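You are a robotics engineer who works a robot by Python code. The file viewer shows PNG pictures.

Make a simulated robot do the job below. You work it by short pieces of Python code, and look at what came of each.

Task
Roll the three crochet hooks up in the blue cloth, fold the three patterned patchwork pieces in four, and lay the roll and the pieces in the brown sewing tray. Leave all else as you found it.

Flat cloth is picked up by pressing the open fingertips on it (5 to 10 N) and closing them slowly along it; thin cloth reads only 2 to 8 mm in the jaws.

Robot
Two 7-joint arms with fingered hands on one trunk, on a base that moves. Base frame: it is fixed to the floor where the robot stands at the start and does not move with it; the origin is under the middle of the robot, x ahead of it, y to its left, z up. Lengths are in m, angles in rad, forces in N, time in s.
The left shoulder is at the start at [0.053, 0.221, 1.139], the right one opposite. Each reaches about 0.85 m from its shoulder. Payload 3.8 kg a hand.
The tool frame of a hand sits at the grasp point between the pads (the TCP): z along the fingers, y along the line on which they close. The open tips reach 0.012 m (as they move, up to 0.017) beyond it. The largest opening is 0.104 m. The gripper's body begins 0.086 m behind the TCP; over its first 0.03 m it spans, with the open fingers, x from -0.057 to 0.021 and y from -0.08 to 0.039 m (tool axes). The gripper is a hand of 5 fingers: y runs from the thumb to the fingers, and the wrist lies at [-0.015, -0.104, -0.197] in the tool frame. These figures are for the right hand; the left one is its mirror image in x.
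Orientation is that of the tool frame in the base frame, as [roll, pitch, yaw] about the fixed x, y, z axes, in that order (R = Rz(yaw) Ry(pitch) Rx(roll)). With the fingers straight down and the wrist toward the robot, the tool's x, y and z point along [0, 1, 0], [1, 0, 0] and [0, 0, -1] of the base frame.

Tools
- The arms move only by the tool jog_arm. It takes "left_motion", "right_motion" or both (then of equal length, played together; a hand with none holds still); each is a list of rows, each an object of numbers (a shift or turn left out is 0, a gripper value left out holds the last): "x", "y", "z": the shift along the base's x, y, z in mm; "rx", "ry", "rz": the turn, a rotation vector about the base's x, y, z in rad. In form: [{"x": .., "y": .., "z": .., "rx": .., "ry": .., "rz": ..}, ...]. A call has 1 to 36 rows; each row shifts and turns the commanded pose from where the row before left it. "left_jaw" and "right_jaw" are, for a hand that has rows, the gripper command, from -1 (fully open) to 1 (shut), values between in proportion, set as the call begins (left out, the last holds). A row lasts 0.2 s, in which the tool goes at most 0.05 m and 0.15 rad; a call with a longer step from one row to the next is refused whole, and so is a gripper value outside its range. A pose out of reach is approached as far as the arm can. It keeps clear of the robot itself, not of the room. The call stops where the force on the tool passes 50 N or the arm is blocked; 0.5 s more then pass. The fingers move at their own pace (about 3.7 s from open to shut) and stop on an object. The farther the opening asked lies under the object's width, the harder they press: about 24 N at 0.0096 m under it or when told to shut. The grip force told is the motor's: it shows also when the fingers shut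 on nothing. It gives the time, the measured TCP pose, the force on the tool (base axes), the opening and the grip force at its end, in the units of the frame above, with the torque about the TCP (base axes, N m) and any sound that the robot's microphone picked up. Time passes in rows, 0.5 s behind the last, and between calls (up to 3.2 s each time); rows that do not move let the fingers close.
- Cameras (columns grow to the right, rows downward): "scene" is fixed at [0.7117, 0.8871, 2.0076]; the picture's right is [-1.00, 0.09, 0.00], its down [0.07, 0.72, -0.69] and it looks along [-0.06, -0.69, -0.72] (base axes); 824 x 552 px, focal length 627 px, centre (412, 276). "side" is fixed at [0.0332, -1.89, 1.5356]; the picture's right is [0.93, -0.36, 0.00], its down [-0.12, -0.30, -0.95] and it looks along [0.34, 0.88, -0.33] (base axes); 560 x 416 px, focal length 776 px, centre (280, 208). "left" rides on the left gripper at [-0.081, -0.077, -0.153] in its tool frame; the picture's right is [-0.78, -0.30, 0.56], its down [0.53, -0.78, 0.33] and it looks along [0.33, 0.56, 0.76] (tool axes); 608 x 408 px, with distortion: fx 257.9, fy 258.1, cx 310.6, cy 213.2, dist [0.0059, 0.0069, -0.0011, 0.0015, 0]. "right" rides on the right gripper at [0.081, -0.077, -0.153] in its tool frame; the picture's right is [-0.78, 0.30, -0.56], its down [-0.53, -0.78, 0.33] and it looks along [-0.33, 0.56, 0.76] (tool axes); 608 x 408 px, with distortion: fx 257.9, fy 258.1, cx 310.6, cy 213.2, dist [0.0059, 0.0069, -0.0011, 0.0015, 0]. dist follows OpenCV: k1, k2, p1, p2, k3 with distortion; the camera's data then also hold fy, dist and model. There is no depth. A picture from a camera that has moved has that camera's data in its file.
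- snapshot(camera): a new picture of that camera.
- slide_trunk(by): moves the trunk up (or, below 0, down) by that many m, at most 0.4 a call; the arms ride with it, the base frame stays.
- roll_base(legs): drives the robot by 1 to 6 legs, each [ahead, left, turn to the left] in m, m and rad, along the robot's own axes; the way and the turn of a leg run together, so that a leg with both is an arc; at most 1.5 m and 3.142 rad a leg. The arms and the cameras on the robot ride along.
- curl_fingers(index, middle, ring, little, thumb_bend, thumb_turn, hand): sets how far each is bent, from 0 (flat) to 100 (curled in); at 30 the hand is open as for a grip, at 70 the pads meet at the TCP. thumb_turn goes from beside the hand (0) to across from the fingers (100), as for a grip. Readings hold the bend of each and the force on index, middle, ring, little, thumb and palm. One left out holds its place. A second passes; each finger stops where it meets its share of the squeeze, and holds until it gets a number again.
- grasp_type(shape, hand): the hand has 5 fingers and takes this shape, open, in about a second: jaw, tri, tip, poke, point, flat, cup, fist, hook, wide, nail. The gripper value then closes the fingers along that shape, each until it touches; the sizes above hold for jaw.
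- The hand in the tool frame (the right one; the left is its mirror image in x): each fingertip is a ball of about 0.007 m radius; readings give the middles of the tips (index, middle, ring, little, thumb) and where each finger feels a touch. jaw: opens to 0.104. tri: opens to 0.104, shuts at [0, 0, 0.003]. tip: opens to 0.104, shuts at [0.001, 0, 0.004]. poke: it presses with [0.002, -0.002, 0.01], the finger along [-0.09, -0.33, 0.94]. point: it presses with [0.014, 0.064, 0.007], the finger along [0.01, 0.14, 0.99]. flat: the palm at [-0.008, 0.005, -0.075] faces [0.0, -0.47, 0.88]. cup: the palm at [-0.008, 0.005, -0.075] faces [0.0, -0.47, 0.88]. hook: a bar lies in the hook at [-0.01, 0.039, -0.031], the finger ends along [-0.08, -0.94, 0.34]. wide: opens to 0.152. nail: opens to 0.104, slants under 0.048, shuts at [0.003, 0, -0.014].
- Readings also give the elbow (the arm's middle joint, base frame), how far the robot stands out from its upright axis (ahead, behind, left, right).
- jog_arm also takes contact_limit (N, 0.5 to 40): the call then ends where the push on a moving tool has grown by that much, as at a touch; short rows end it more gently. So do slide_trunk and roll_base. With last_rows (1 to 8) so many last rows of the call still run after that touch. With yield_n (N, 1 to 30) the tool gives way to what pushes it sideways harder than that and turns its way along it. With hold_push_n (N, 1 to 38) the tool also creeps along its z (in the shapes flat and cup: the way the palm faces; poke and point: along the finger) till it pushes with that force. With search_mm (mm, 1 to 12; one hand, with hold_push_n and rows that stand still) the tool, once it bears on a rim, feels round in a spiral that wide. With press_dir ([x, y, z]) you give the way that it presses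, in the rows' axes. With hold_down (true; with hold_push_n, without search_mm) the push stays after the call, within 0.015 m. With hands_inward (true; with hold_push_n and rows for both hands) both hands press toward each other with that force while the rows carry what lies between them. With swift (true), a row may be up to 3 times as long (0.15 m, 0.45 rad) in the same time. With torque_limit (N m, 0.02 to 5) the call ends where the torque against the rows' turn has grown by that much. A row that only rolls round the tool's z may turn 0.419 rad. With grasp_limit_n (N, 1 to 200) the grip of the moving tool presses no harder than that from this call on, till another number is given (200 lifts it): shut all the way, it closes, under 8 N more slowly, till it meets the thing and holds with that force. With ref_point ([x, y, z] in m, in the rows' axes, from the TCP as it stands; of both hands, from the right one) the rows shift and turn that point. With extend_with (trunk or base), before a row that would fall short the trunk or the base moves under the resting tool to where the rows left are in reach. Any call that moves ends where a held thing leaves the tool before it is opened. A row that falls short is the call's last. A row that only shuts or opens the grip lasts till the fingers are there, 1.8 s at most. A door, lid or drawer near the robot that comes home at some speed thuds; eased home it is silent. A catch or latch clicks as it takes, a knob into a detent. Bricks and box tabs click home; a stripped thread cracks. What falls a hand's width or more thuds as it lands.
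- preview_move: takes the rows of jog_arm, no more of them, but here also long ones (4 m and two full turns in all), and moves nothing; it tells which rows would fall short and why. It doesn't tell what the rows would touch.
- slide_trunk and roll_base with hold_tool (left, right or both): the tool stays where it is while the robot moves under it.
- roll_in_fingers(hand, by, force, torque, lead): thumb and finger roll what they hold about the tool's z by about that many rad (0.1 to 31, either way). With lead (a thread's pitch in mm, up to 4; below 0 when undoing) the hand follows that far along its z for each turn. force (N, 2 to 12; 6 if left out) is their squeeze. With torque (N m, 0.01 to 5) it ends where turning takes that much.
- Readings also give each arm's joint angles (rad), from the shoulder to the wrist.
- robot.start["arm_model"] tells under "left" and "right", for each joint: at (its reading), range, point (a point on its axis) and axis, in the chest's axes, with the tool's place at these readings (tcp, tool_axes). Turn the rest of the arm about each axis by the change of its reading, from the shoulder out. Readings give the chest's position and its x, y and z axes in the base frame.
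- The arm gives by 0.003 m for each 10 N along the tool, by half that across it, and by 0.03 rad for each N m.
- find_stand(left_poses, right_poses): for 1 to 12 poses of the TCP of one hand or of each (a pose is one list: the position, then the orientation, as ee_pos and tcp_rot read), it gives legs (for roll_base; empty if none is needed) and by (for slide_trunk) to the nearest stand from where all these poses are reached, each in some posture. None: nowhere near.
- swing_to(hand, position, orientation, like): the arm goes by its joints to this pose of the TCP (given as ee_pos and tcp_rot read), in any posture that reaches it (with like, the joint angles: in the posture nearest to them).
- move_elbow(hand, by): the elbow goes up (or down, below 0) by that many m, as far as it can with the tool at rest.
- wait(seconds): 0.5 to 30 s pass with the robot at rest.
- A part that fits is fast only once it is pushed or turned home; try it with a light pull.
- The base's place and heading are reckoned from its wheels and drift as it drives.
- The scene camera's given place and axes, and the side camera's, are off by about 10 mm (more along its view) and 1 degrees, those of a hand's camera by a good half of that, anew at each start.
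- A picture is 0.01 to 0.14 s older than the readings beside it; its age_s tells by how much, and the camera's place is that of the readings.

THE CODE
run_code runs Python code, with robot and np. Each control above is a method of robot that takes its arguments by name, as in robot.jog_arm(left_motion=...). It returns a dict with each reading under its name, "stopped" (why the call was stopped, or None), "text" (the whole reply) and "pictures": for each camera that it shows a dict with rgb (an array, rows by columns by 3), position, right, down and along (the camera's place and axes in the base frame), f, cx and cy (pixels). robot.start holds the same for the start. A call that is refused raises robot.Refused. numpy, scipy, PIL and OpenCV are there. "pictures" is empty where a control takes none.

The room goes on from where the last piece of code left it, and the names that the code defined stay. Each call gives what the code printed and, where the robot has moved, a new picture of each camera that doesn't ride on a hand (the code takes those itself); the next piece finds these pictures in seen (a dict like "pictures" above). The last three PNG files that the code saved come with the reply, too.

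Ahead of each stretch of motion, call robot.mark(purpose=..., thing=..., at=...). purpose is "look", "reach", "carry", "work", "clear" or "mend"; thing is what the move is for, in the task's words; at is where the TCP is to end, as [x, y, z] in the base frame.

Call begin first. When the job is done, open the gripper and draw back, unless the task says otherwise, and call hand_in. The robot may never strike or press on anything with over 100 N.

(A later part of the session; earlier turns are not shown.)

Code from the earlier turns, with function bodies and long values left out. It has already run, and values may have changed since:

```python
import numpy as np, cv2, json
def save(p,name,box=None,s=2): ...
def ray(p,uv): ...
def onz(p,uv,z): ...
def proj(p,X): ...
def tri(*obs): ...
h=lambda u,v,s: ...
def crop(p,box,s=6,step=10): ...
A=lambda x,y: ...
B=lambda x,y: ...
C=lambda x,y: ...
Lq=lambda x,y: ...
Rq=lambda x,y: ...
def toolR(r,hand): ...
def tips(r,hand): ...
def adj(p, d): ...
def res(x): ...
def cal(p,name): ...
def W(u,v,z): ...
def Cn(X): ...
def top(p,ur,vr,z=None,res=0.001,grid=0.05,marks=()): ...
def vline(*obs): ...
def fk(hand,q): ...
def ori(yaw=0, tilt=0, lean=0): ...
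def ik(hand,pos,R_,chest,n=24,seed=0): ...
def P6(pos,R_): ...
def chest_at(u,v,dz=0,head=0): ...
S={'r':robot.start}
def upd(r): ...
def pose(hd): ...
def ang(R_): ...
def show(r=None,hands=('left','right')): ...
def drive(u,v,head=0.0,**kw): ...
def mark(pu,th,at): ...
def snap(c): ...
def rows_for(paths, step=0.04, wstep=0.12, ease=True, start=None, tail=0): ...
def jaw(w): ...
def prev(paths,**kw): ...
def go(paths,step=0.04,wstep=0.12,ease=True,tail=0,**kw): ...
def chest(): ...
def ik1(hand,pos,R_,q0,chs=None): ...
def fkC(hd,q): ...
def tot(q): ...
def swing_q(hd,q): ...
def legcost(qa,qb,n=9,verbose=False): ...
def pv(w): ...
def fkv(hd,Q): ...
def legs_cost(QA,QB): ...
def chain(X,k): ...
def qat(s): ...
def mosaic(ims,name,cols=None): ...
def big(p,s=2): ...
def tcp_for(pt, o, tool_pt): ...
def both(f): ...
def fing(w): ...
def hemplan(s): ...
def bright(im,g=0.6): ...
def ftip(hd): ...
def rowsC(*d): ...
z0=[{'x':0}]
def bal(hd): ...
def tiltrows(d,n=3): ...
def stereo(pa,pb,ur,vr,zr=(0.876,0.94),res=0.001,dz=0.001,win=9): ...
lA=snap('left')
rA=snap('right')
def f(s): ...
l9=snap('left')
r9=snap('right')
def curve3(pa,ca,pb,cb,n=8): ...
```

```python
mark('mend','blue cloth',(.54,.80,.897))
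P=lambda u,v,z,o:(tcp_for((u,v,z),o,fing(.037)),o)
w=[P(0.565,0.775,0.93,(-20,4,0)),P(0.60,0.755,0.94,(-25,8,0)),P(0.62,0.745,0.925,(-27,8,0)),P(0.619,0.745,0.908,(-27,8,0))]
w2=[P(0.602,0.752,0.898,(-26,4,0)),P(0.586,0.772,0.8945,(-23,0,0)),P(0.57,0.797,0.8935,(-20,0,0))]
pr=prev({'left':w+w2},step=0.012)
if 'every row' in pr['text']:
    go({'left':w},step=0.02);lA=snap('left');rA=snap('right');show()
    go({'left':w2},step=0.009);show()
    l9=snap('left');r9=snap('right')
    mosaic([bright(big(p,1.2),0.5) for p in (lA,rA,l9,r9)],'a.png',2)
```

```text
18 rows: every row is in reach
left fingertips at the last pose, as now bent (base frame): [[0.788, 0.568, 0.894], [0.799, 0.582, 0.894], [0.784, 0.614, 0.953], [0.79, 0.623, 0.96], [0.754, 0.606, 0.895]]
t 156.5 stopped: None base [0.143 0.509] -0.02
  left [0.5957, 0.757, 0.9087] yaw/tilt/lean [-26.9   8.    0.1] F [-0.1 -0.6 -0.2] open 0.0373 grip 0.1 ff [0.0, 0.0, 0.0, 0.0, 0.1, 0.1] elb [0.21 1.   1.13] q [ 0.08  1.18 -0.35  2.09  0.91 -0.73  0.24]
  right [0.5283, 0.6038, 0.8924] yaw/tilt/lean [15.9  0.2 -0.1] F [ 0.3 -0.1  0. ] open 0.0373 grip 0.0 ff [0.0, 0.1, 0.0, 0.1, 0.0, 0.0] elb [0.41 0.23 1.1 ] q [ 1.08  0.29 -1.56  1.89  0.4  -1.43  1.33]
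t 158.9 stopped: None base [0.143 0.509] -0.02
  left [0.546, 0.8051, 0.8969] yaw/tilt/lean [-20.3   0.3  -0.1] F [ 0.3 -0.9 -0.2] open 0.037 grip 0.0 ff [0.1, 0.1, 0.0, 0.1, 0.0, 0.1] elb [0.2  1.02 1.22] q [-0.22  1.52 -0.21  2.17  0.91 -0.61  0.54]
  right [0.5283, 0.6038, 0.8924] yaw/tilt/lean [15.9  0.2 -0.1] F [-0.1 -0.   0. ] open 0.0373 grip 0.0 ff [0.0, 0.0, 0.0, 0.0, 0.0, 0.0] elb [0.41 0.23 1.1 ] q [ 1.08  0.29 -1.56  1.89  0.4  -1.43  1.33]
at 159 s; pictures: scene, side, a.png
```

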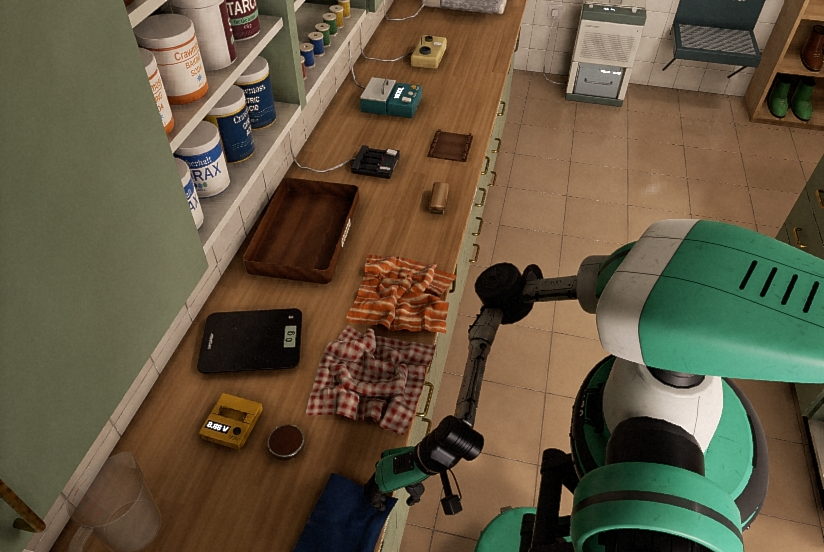

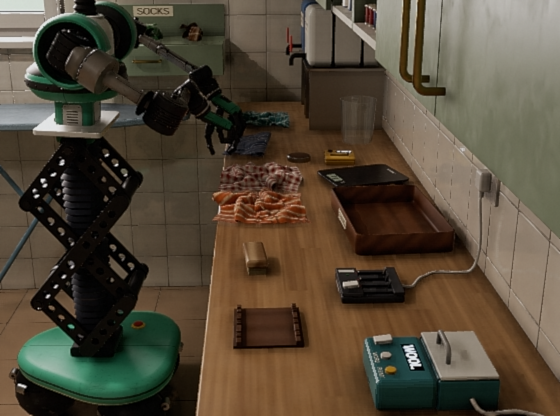

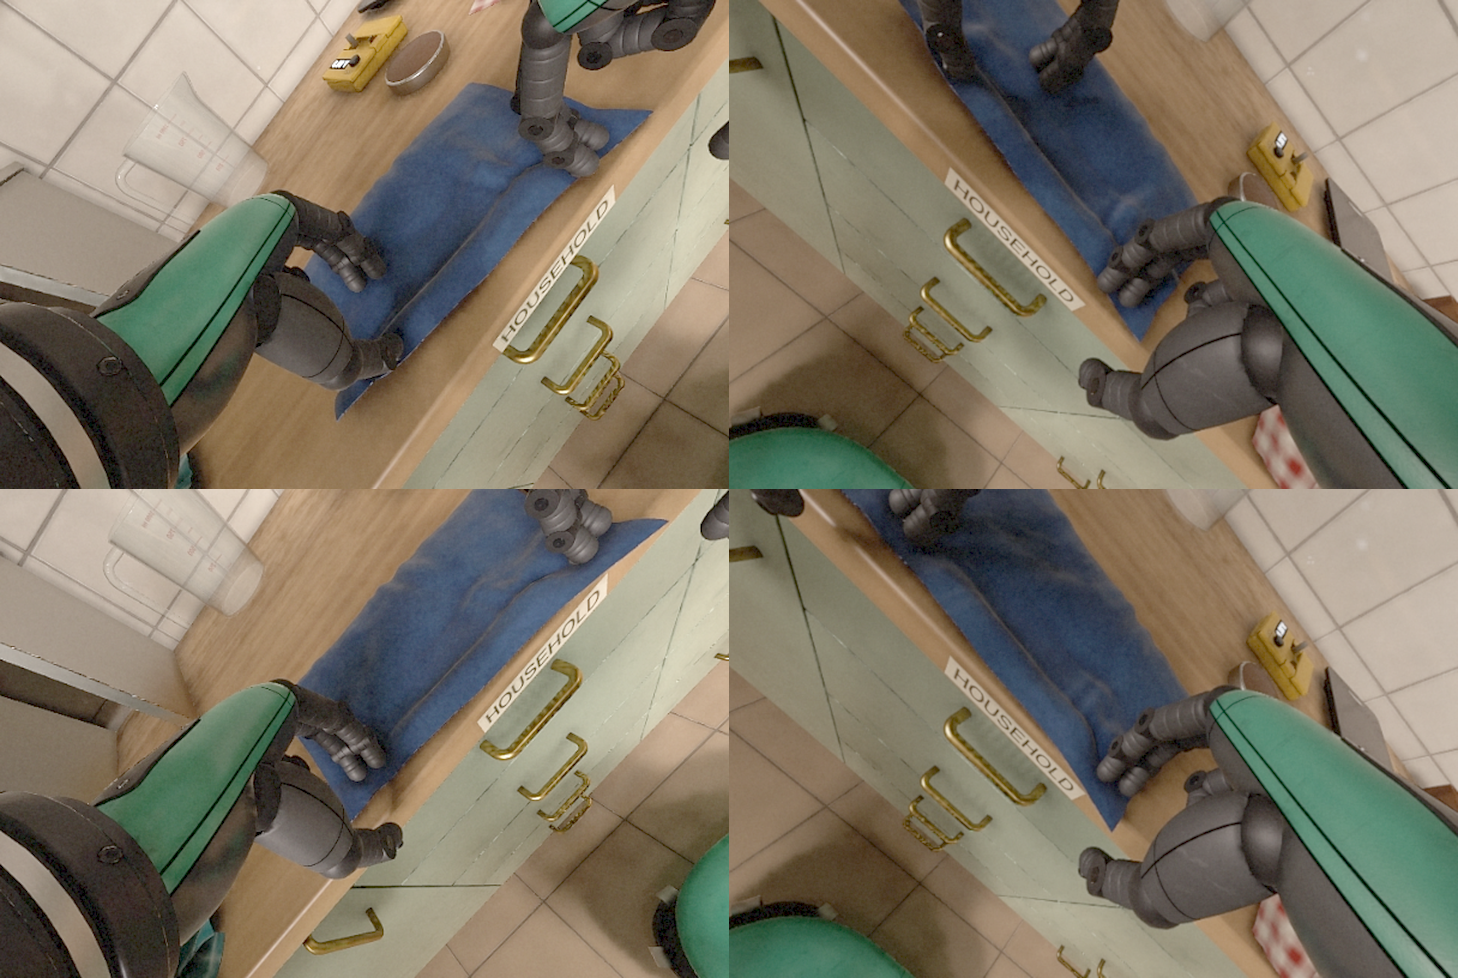

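```python
mark('reach','roll',(.642,.705,.95))
pl={'left':[((0.55,0.80,0.93),(-19,0,0)),((0.60,0.76,0.965),(-10,0,0)),((0.64,0.708,0.955),(-3,0,0))],
    'right':[((0.53,0.595,0.925),(16,0,0)),((0.57,0.50,0.97),(30,0,0)),((0.60,0.45,0.975),(42,5,0))]}
go(pl,step=0.03,left_jaw=jaw(.085));show()
l9=snap('left');r9=snap('right');s9=snap('scene')
mosaic([bright(big(p,1.4),0.5) for p in (l9,r9)],'a.png',2)
mosaic([bright(top(p,(0.52,0.74),(0.54,0.86),z=0.895,res=0.0006,grid=0.02),0.5) for p in (l9,r9,s9)],'b.png')
```

```text
t 161.3 stopped: None base [0.143 0.509] -0.02
  left [0.64, 0.7084, 0.9555] yaw/tilt/lean [-3.  -0.5  0. ] F [ 0.1 -0.6 -0.2] open 0.0848 grip 0.1 ff [0.1, 0.1, 0.1, 0.0, 0.0, 0.0] elb [0.29 0.93 1.07] q [ 0.52  0.81 -0.56  2.03  0.57 -1.39  0.69]
  right [0.5998, 0.4492, 0.9756] yaw/tilt/lean [42.   5.   0.2] F [-0.2  0.2 -0.3] open 0.0373 grip 0.1 ff [0.0, 0.1, 0.1, 0.0, 0.1, 0.0] elb [0.35 0.08 1.17] q [ 1.22  0.9  -1.38  2.05  0.98 -0.9   0.48]
at 161 s; pictures: scene, side, a.png, b.png
```

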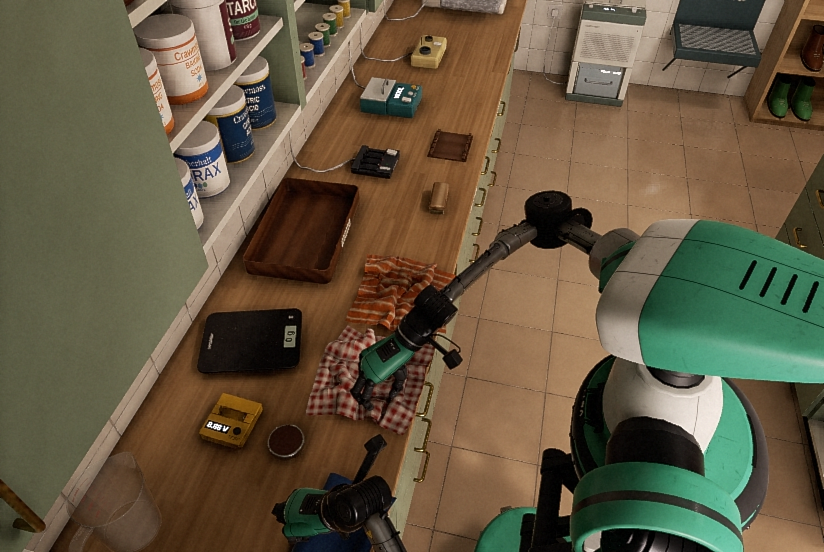

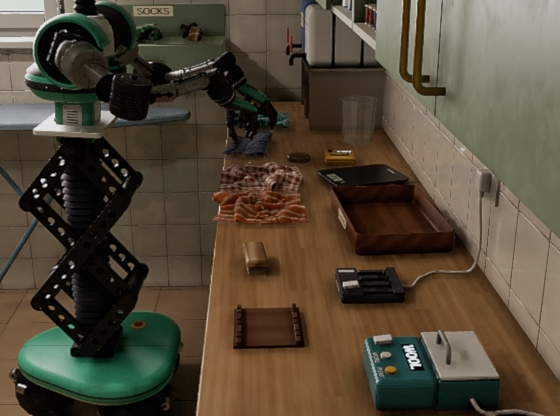

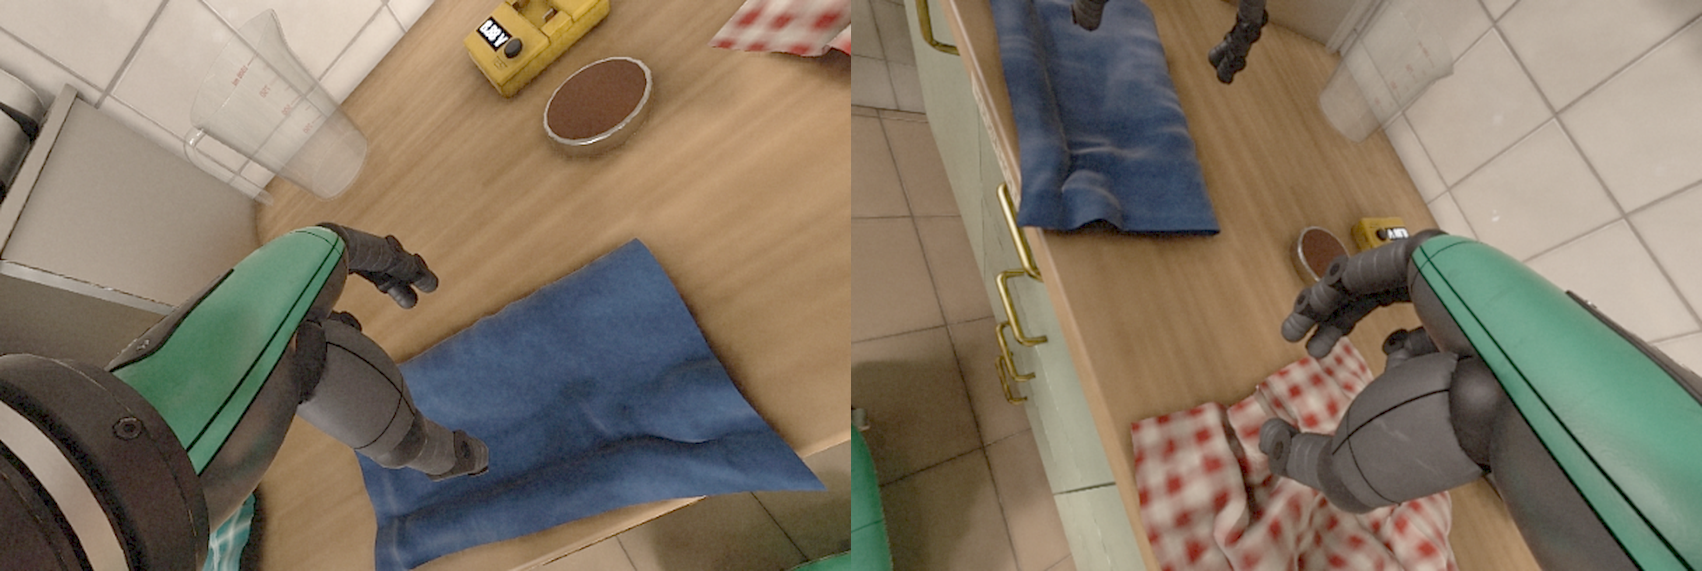

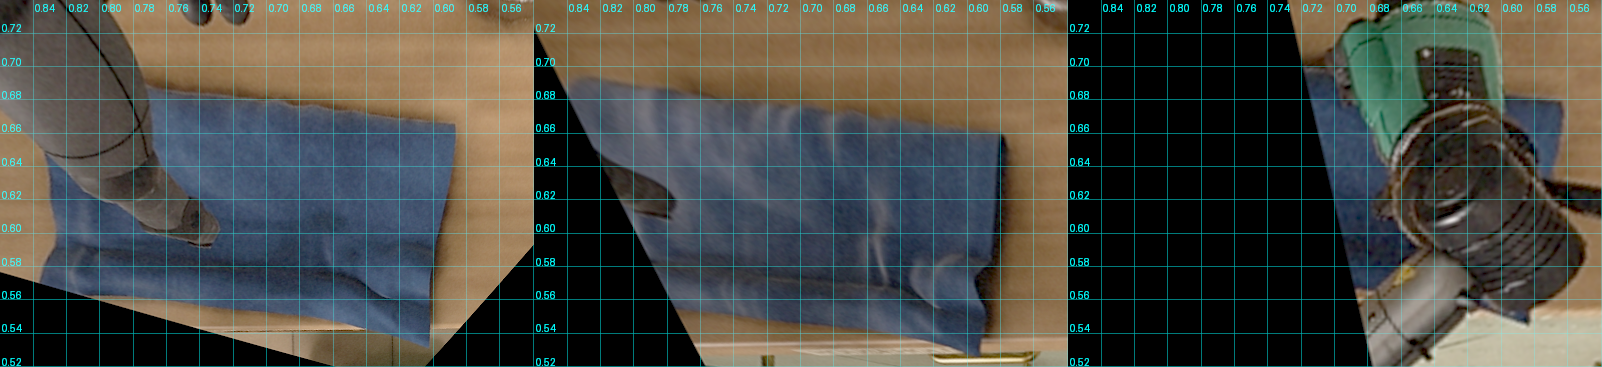

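```python
mark('reach','roll',(.646,.708,.898))
go({'left':[((0.646,0.708,0.92),(-7,0,0)),((0.646,0.708,0.904),(-7,0,0))]},step=0.02)
r=upd(robot.jog_arm(left_motion=[{'z':-2.2}]*3,contact_limit=1.5));show(hands=['left'])
r=upd(robot.jog_arm(left_motion=z0*9,left_jaw=jaw(.025),grasp_limit_n=8));show(hands=['left']);print(r['left_fingertips'])
l9=snap('left');r9=snap('right')
mosaic([bright(big(p,1.4),0.5) for p in (l9,r9)],'a.png',2)
mosaic([bright(crop(seen_,b,s_,20)) for seen_,b,s_ in ((snap('scene'),(260,430,430,552),4),(snap('side'),(210,110,320,190),6))],'b.png',2)
```

```text
t 163.5 stopped: None base [0.143 0.509] -0.02
  left [0.6464, 0.7089, 0.8972] yaw/tilt/lean [-6.9  0.2  0.3] F [ 0.3 -0.5  0.1] open 0.0848 grip 0.2 ff [0.0, 0.0, 0.0, 0.0, 0.1, 0.1] elb [0.28 0.93 1.06] q [ 0.45  0.8  -0.6   1.93  0.52 -1.21  0.62]
t 166.8 stopped: None base [0.143 0.509] -0.02
  left [0.6462, 0.7087, 0.8971] yaw/tilt/lean [-6.9  0.2  0.3] F [ 0.2 -0.6 -0.3] open 0.0211 grip 0.3 ff [0.1, 0.0, 0.0, 0.0, 0.0, 0.0] elb [0.28 0.93 1.06] q [ 0.44  0.8  -0.6   1.93  0.52 -1.21  0.62]
[[-0.0075, 0.014, 0.0022], [0.0093, 0.0124, 0.0032], [0.0253, -0.0072, -0.0574], [0.0366, -0.0079, -0.0634], [0.0001, -0.0203, 0.003]]
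at 167 s; pictures: scene, side, a.png, b.png
```

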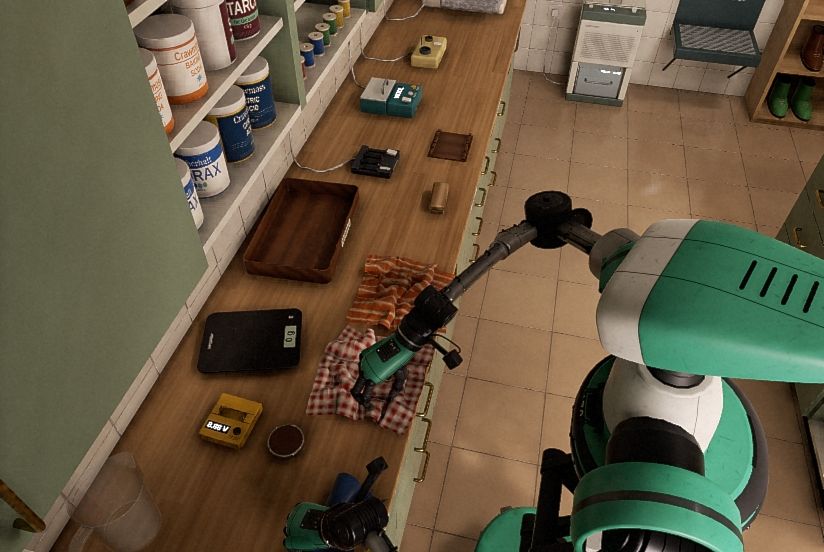

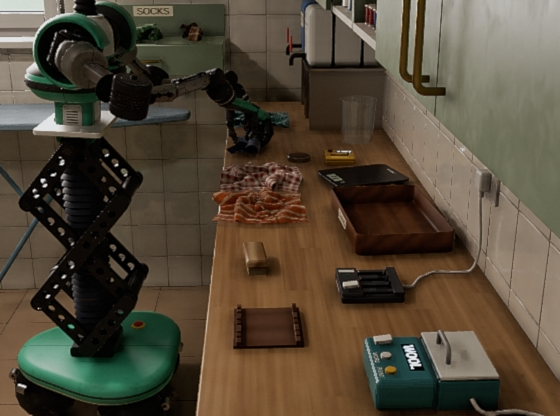

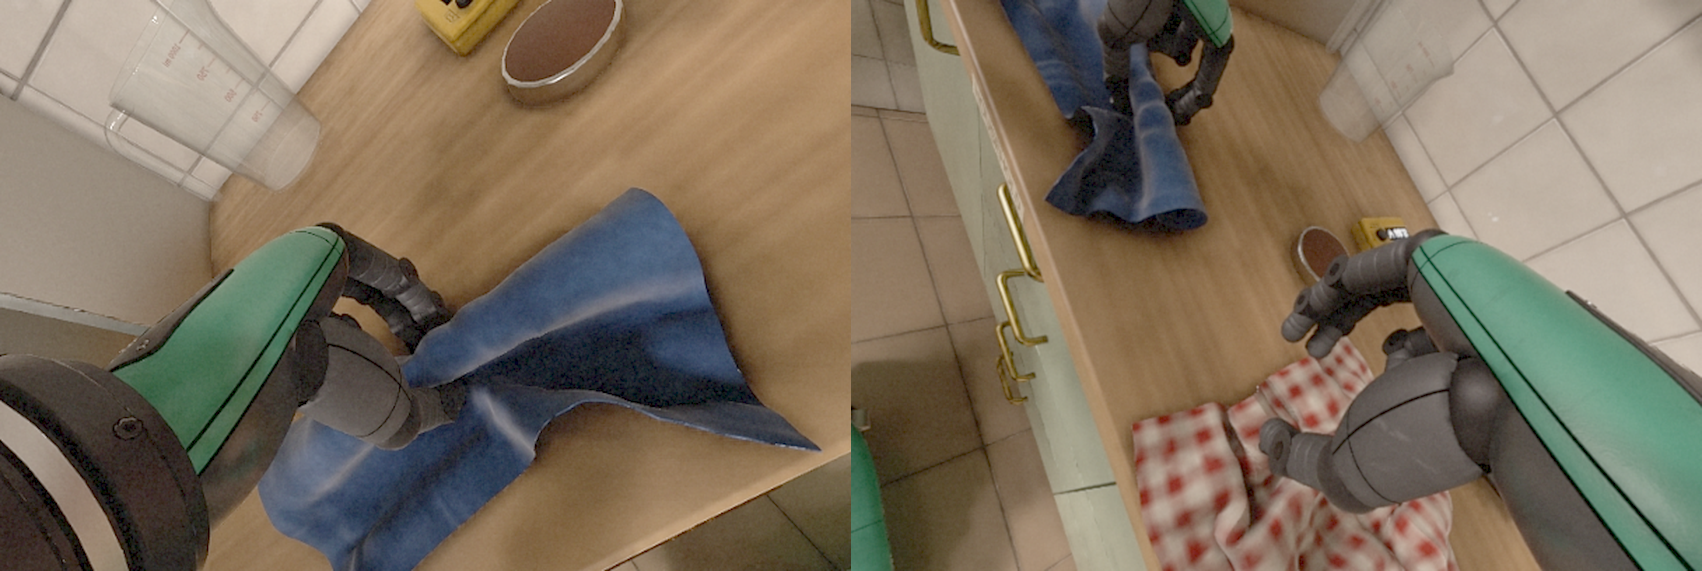

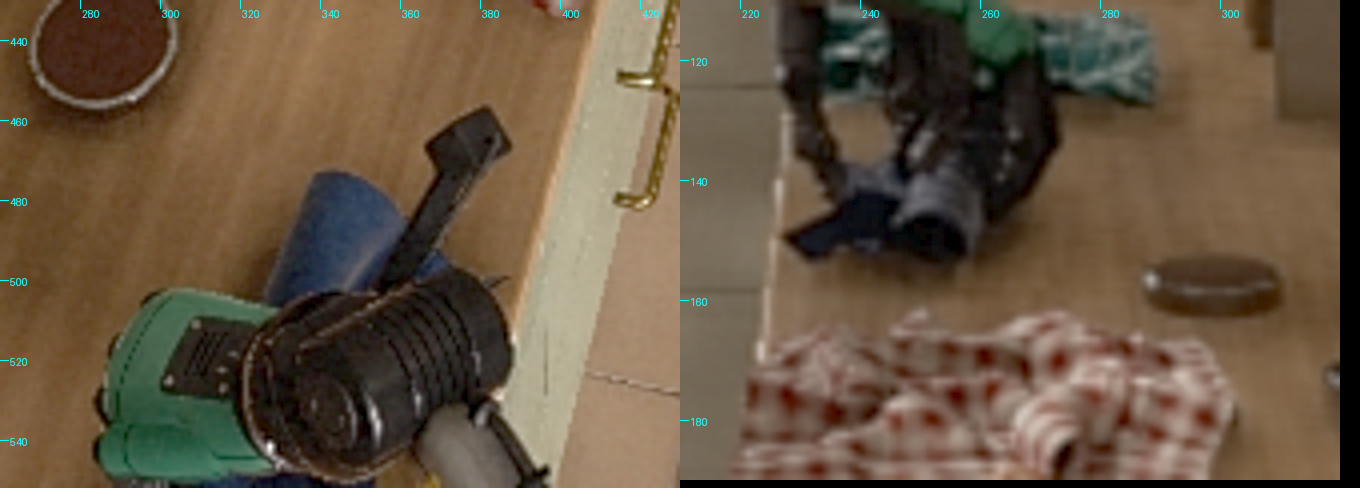

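```python
bright(crop(r9,(80,0,300,190),6,20),0.45).save('a.png')
bright(crop(l9,(170,110,600,408),3,20),0.5).save('b.png')
print(S['r']['text'][:900])
```

```text
time_s: 166.8
left_ee_pos: [0.8382, 0.4661, 0.8971]
left_tcp_rot: [3.138, -0.006, 1.127]
left_force: [0.0, -0.6, -0.3]
left_mean force: [-0.01, -0.55, 0.1]
left_torque: [0.04, -0.04, 0.03]
left_opening: 0.0211
left_grasp_force: 0.3
left_shape: tri
left_bend: [65.0, 66.0, 96.0, 97.0, 61.0, 100.0]
left_finger forces: [0.1, 0.0, 0.0, 0.0, 0.0, 0.0]
left_fingertips: [[-0.0075, 0.014, 0.0022], [0.0093, 0.0124, 0.0032], [0.0253, -0.0072, -0.0574], [0.0366, -0.0079, -0.0634], [0.0001, -0.0203, 0.003]]
left_joint angles: [0.445, 0.796, -0.6, 1.93, 0.517, -1.208, 0.616]
left_elbow: [0.5599, 0.7909, 1.0559]
right_ee_pos: [0.7116, 0.2351, 0.9754]
right_tcp_rot: [3.054, -0.004, 1.98]
right_force: [-0.1, 0.0, -0.5]
right_mean force: [-0.04, -0.02, -0.4]
right_torque: [0.02, -0.04, 0.0]
right_opening: 0.0373
right_grasp_force: 0.1
right_shape: tri
right_bend: [56.0, 56.0, 95.0, 96.0, 56.0, 100.0]
righ
at 167 s; pictures: a.png, b.png
```

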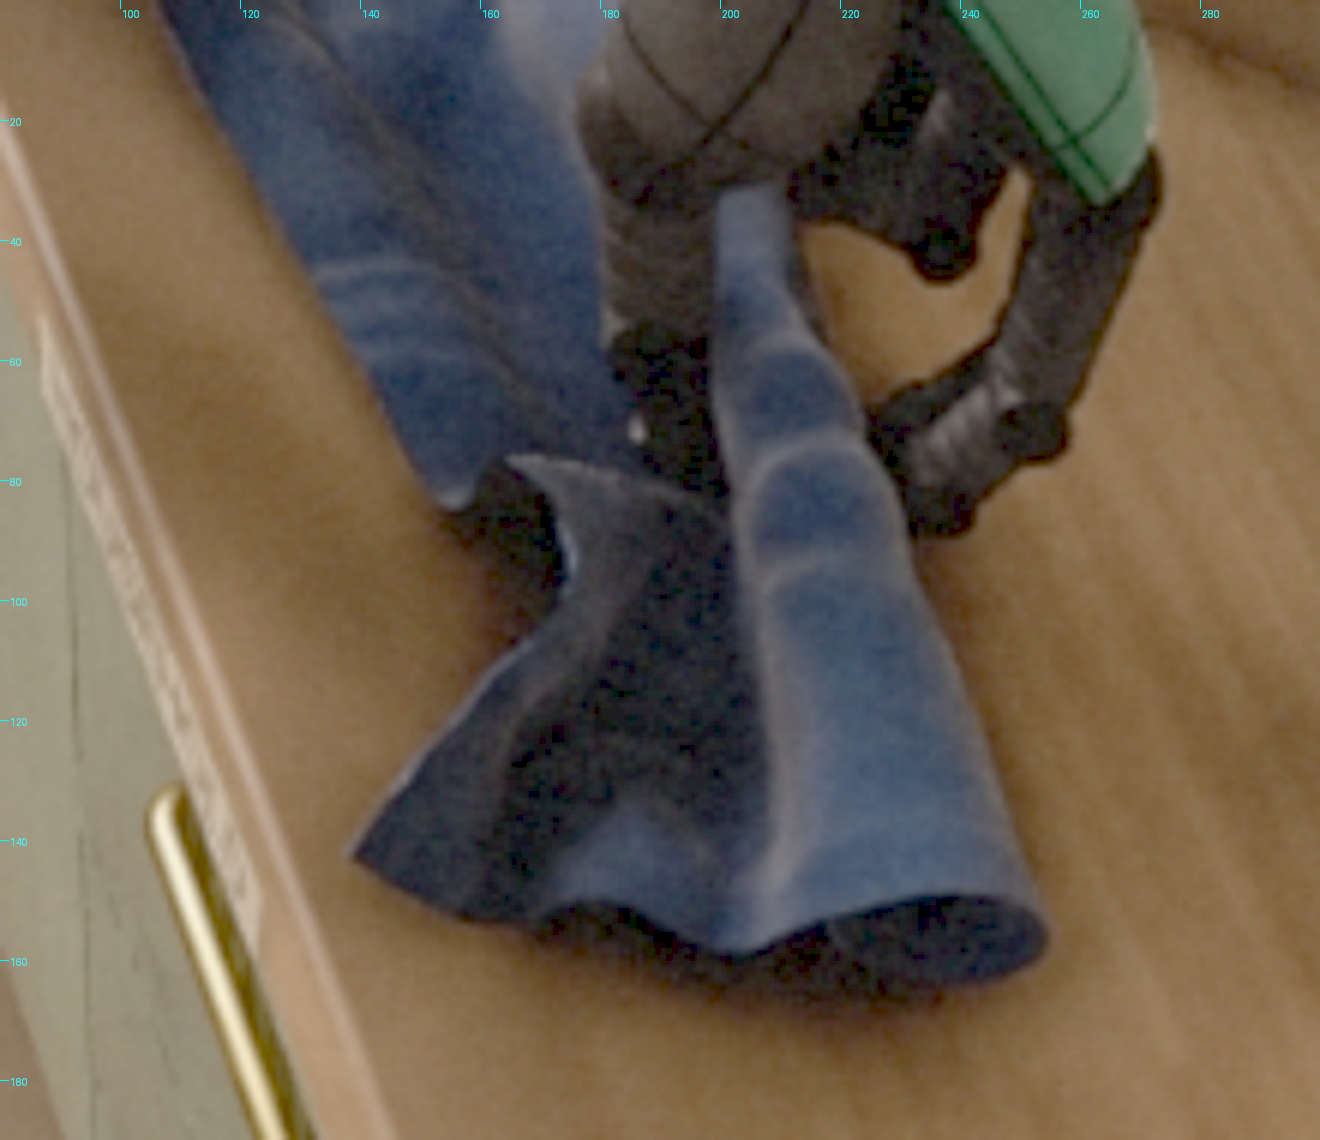

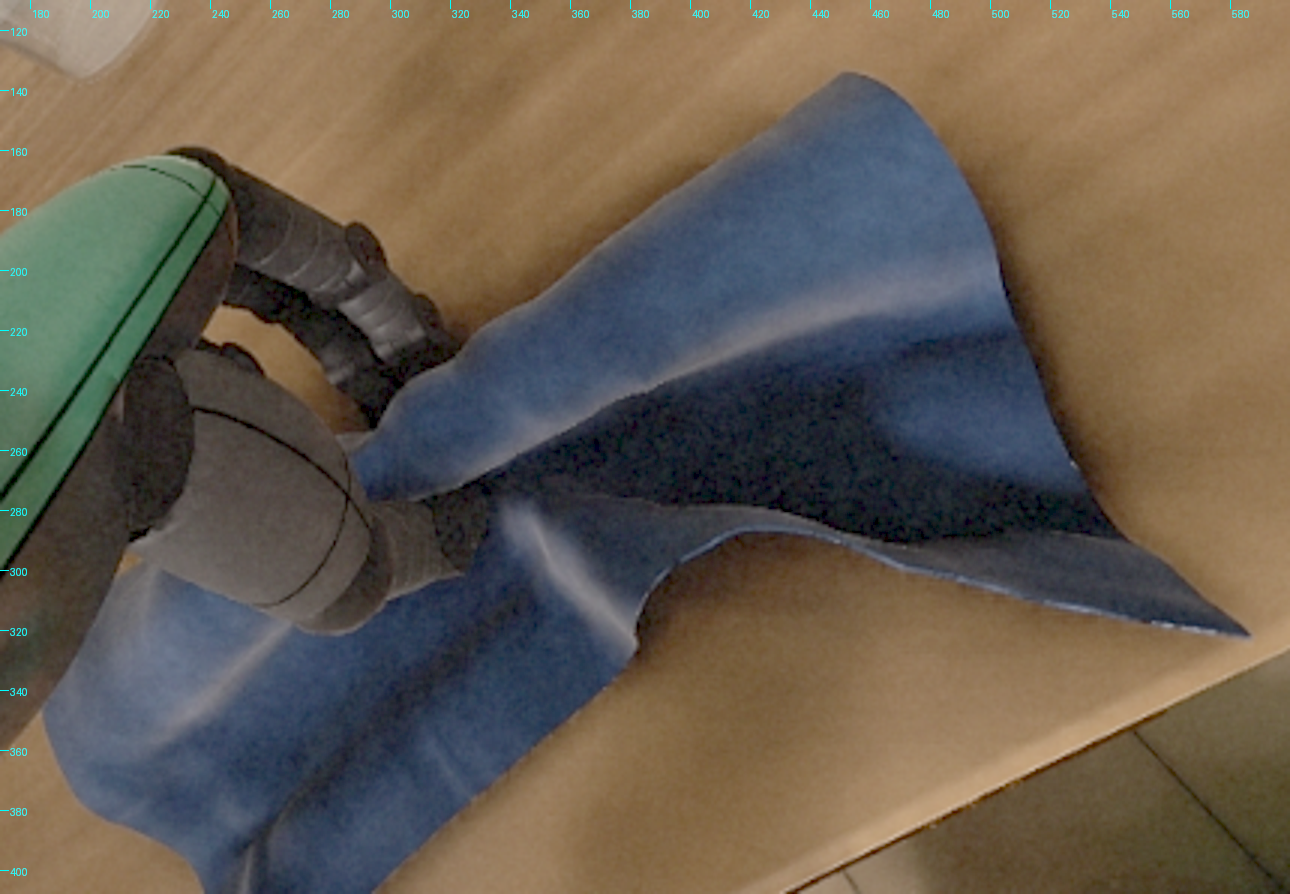

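```python
r=upd(robot.jog_arm(left_motion=z0*4,left_jaw=1,grasp_limit_n=10));show(hands=['left']);print(r['left_fingertips'])
lA=snap('left');rA=snap('right')
mark('work','roll',(.68,.705,.955))
go({'left':[((0.652,0.708,0.925),(-6,6,0)),((0.68,0.705,0.955),(-2,25,0))]},step=0.015,wstep=0.07);show(hands=['left'])
l9=snap('left');r9=snap('right')
mosaic([bright(big(p,1.2),0.5) for p in (lA,rA,l9,r9)],'a.png',2)
mosaic([bright(crop(seen_,b,s_,20)) for seen_,b,s_ in ((snap('scene'),(260,430,430,552),4),(snap('side'),(210,100,320,180),6))],'b.png',2)
```

```text
t 168.3 stopped: None base [0.143 0.509] -0.02
  left [0.6462, 0.7088, 0.8972] yaw/tilt/lean [-6.9  0.2  0.3] F [ 0.1 -0.5  0. ] open 0.0149 grip 9.8 ff [0.0, 0.1, 0.0, 0.0, 0.0, 0.0] elb [0.28 0.93 1.06] q [ 0.44  0.8  -0.6   1.93  0.52 -1.21  0.62]
[[-0.0079, 0.0114, 0.0021], [0.0089, 0.0102, 0.0031], [0.0244, -0.0058, -0.0647], [0.0367, -0.0051, -0.0701], [-0.0009, -0.0157, 0.0021]]
t 170.6 stopped: None base [0.143 0.509] -0.02
  left [0.68, 0.7044, 0.9544] yaw/tilt/lean [-2.1 24.8 -0.3] F [-0.2 -0.6 -0.9] open 0.0146 grip 9.2 ff [0.0, 0.1, 0.0, 0.1, 0.0, 0.0] elb [0.25 0.93 1.04] q [ 0.28  0.79 -0.51  2.07  0.06 -0.97  0.87]
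at 171 s; pictures: scene, side, a.png, b.png
```

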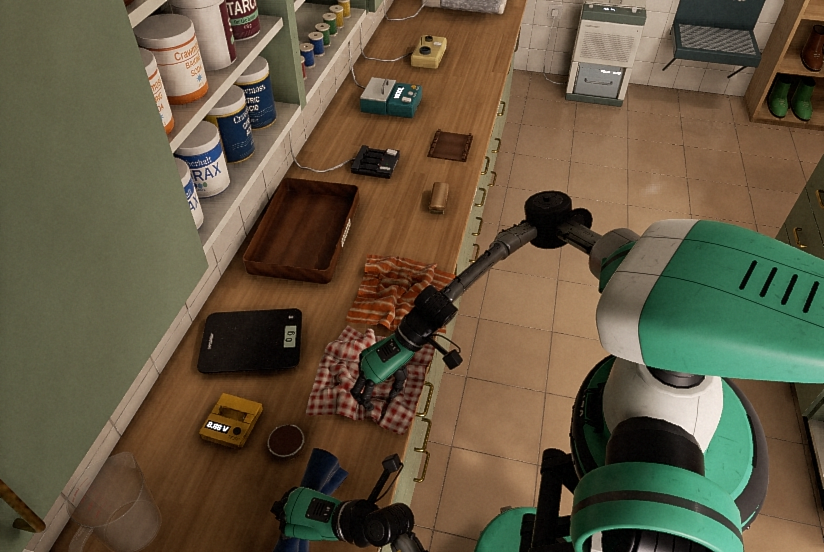

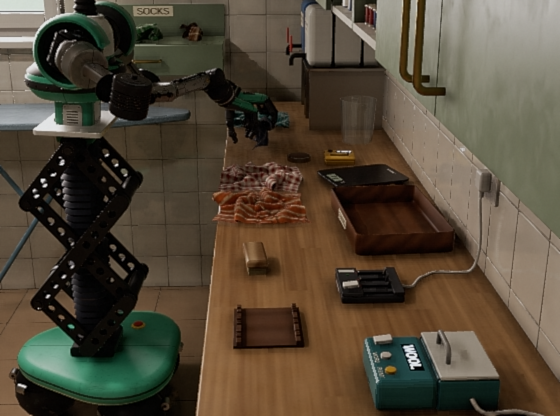

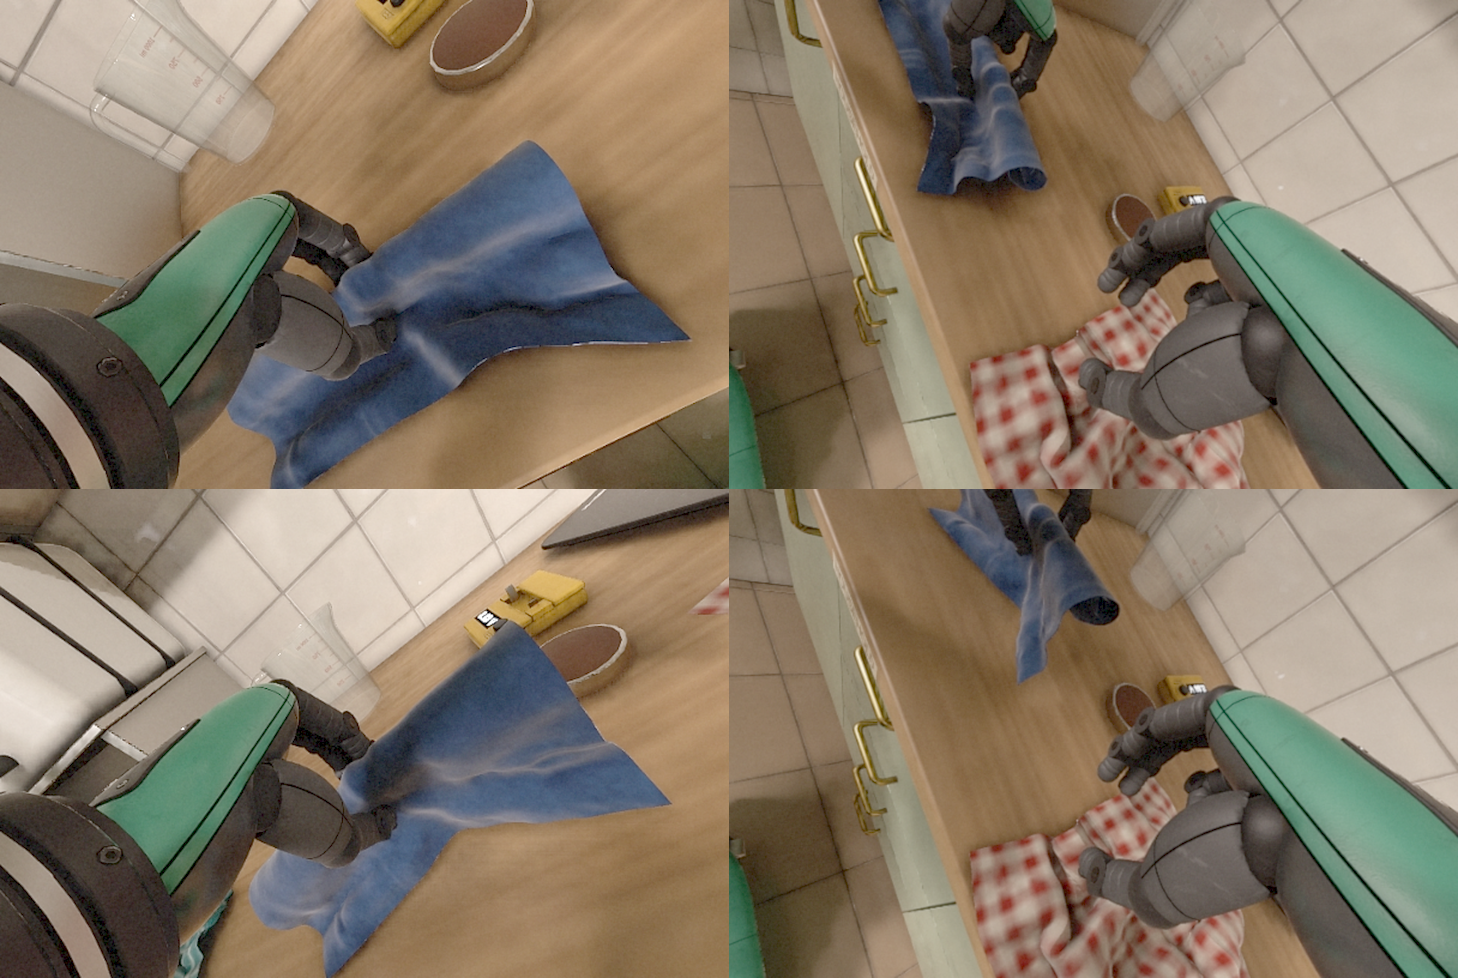

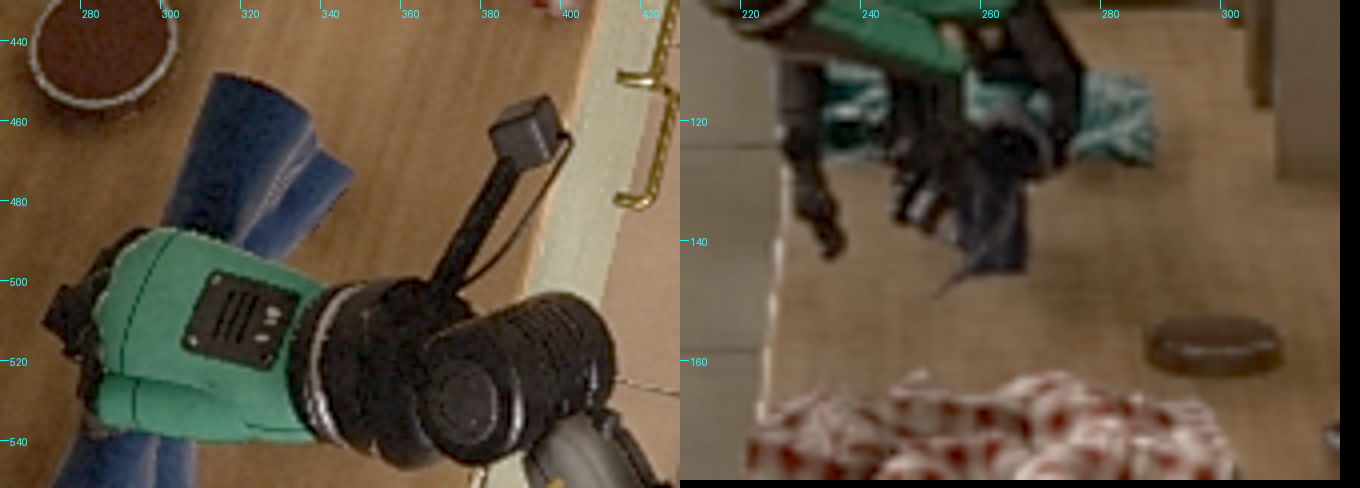

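```python
bright(crop(r9,(150,0,350,170),6,20),0.45).save('a.png')
s9=snap('scene');d9=snap('side')
c1=tri((l9,(671/1.2,(803-489)/1.2)),(r9,((1018-729)/1.2,(683-489)/1.2)));print('right tail corner',Cn(c1[0]),c1[1])
c2=tri((l9,(327/1.2,(976-489)/1.2)),(r9,((928-729)/1.2,(509-489)/1.2)));print('left tail corner',Cn(c2[0]),c2[1])
c3=tri((l9,(458/1.2,(828-489)/1.2)),(r9,((1022-729)/1.2,(605-489)/1.2)));print('mid tail',Cn(c3[0]),c3[1])
print(Cn(tips(S['r'],'left')))
```

```text
right tail corner [0.631 0.583 0.9  ] [0.0021, 0.0021]
left tail corner [0.636 0.821 0.87 ] [0.0037, 0.0037]
mid tail [0.678 0.679 0.895] [0.0021, 0.0021]
[[0.692 0.696 0.957]
 [0.691 0.713 0.956]
 [0.649 0.731 1.009]
 [0.646 0.742 1.014]
 [0.667 0.703 0.946]]
at 171 s; pictures: a.png
```

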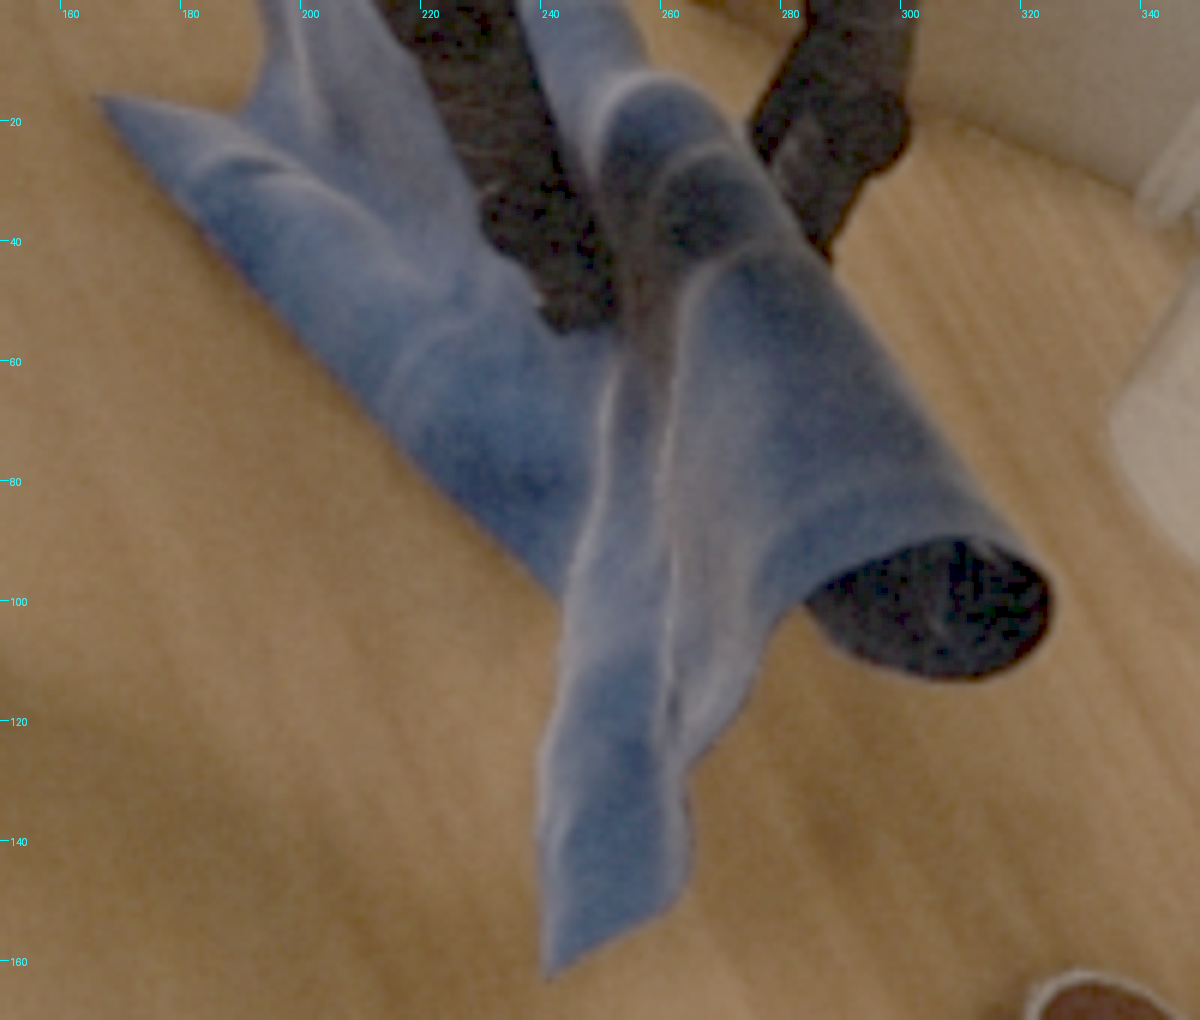

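```python
mark('work','roll',(.785,.725,.975))
w=[((0.73,0.715,0.975),(0,42,0)),((0.785,0.725,0.975),(0,60,0))]
w2=[((0.755,0.725,0.945),(0,58,0)),((0.71,0.725,0.922),(0,45,0)),((0.665,0.725,0.91),(0,25,0)),((0.65,0.725,0.905),(0,0,0)),((0.665,0.725,0.915),(0,-40,0))]
pr=prev({'left':w+w2})
go({'left':w},step=0.025,wstep=0.1);show(hands=['left'])
l9=snap('left');r9=snap('right')
mosaic([bright(big(p,1.4),0.5) for p in (l9,r9)],'a.png',2)
mosaic([bright(crop(seen_,b,s_,20)) for seen_,b,s_ in ((snap('scene'),(200,430,370,552),4),(snap('side'),(230,90,340,170),6))],'b.png',2)
```

```text
22 rows: every row is in reach
left fingertips at the last pose, as now bent (base frame): [[0.866, 0.466, 0.905], [0.869, 0.482, 0.906], [0.905, 0.487, 0.969], [0.911, 0.498, 0.973], [0.849, 0.479, 0.923]]
t 173.1 stopped: None base [0.143 0.509] -0.02
  left [0.7849, 0.725, 0.9748] yaw/tilt/lean [-0.3 60.   0. ] F [ 0.3 -0.3 -1.2] open 0.0143 grip 9.9 ff [0.1, 0.0, 0.0, 0.0, 0.2, 0.0] elb [0.24 0.8  0.97] q [ 0.18  0.23 -0.16  1.62 -1.25 -0.18  1.48]
at 175 s; pictures: scene, side, a.png, b.png
```

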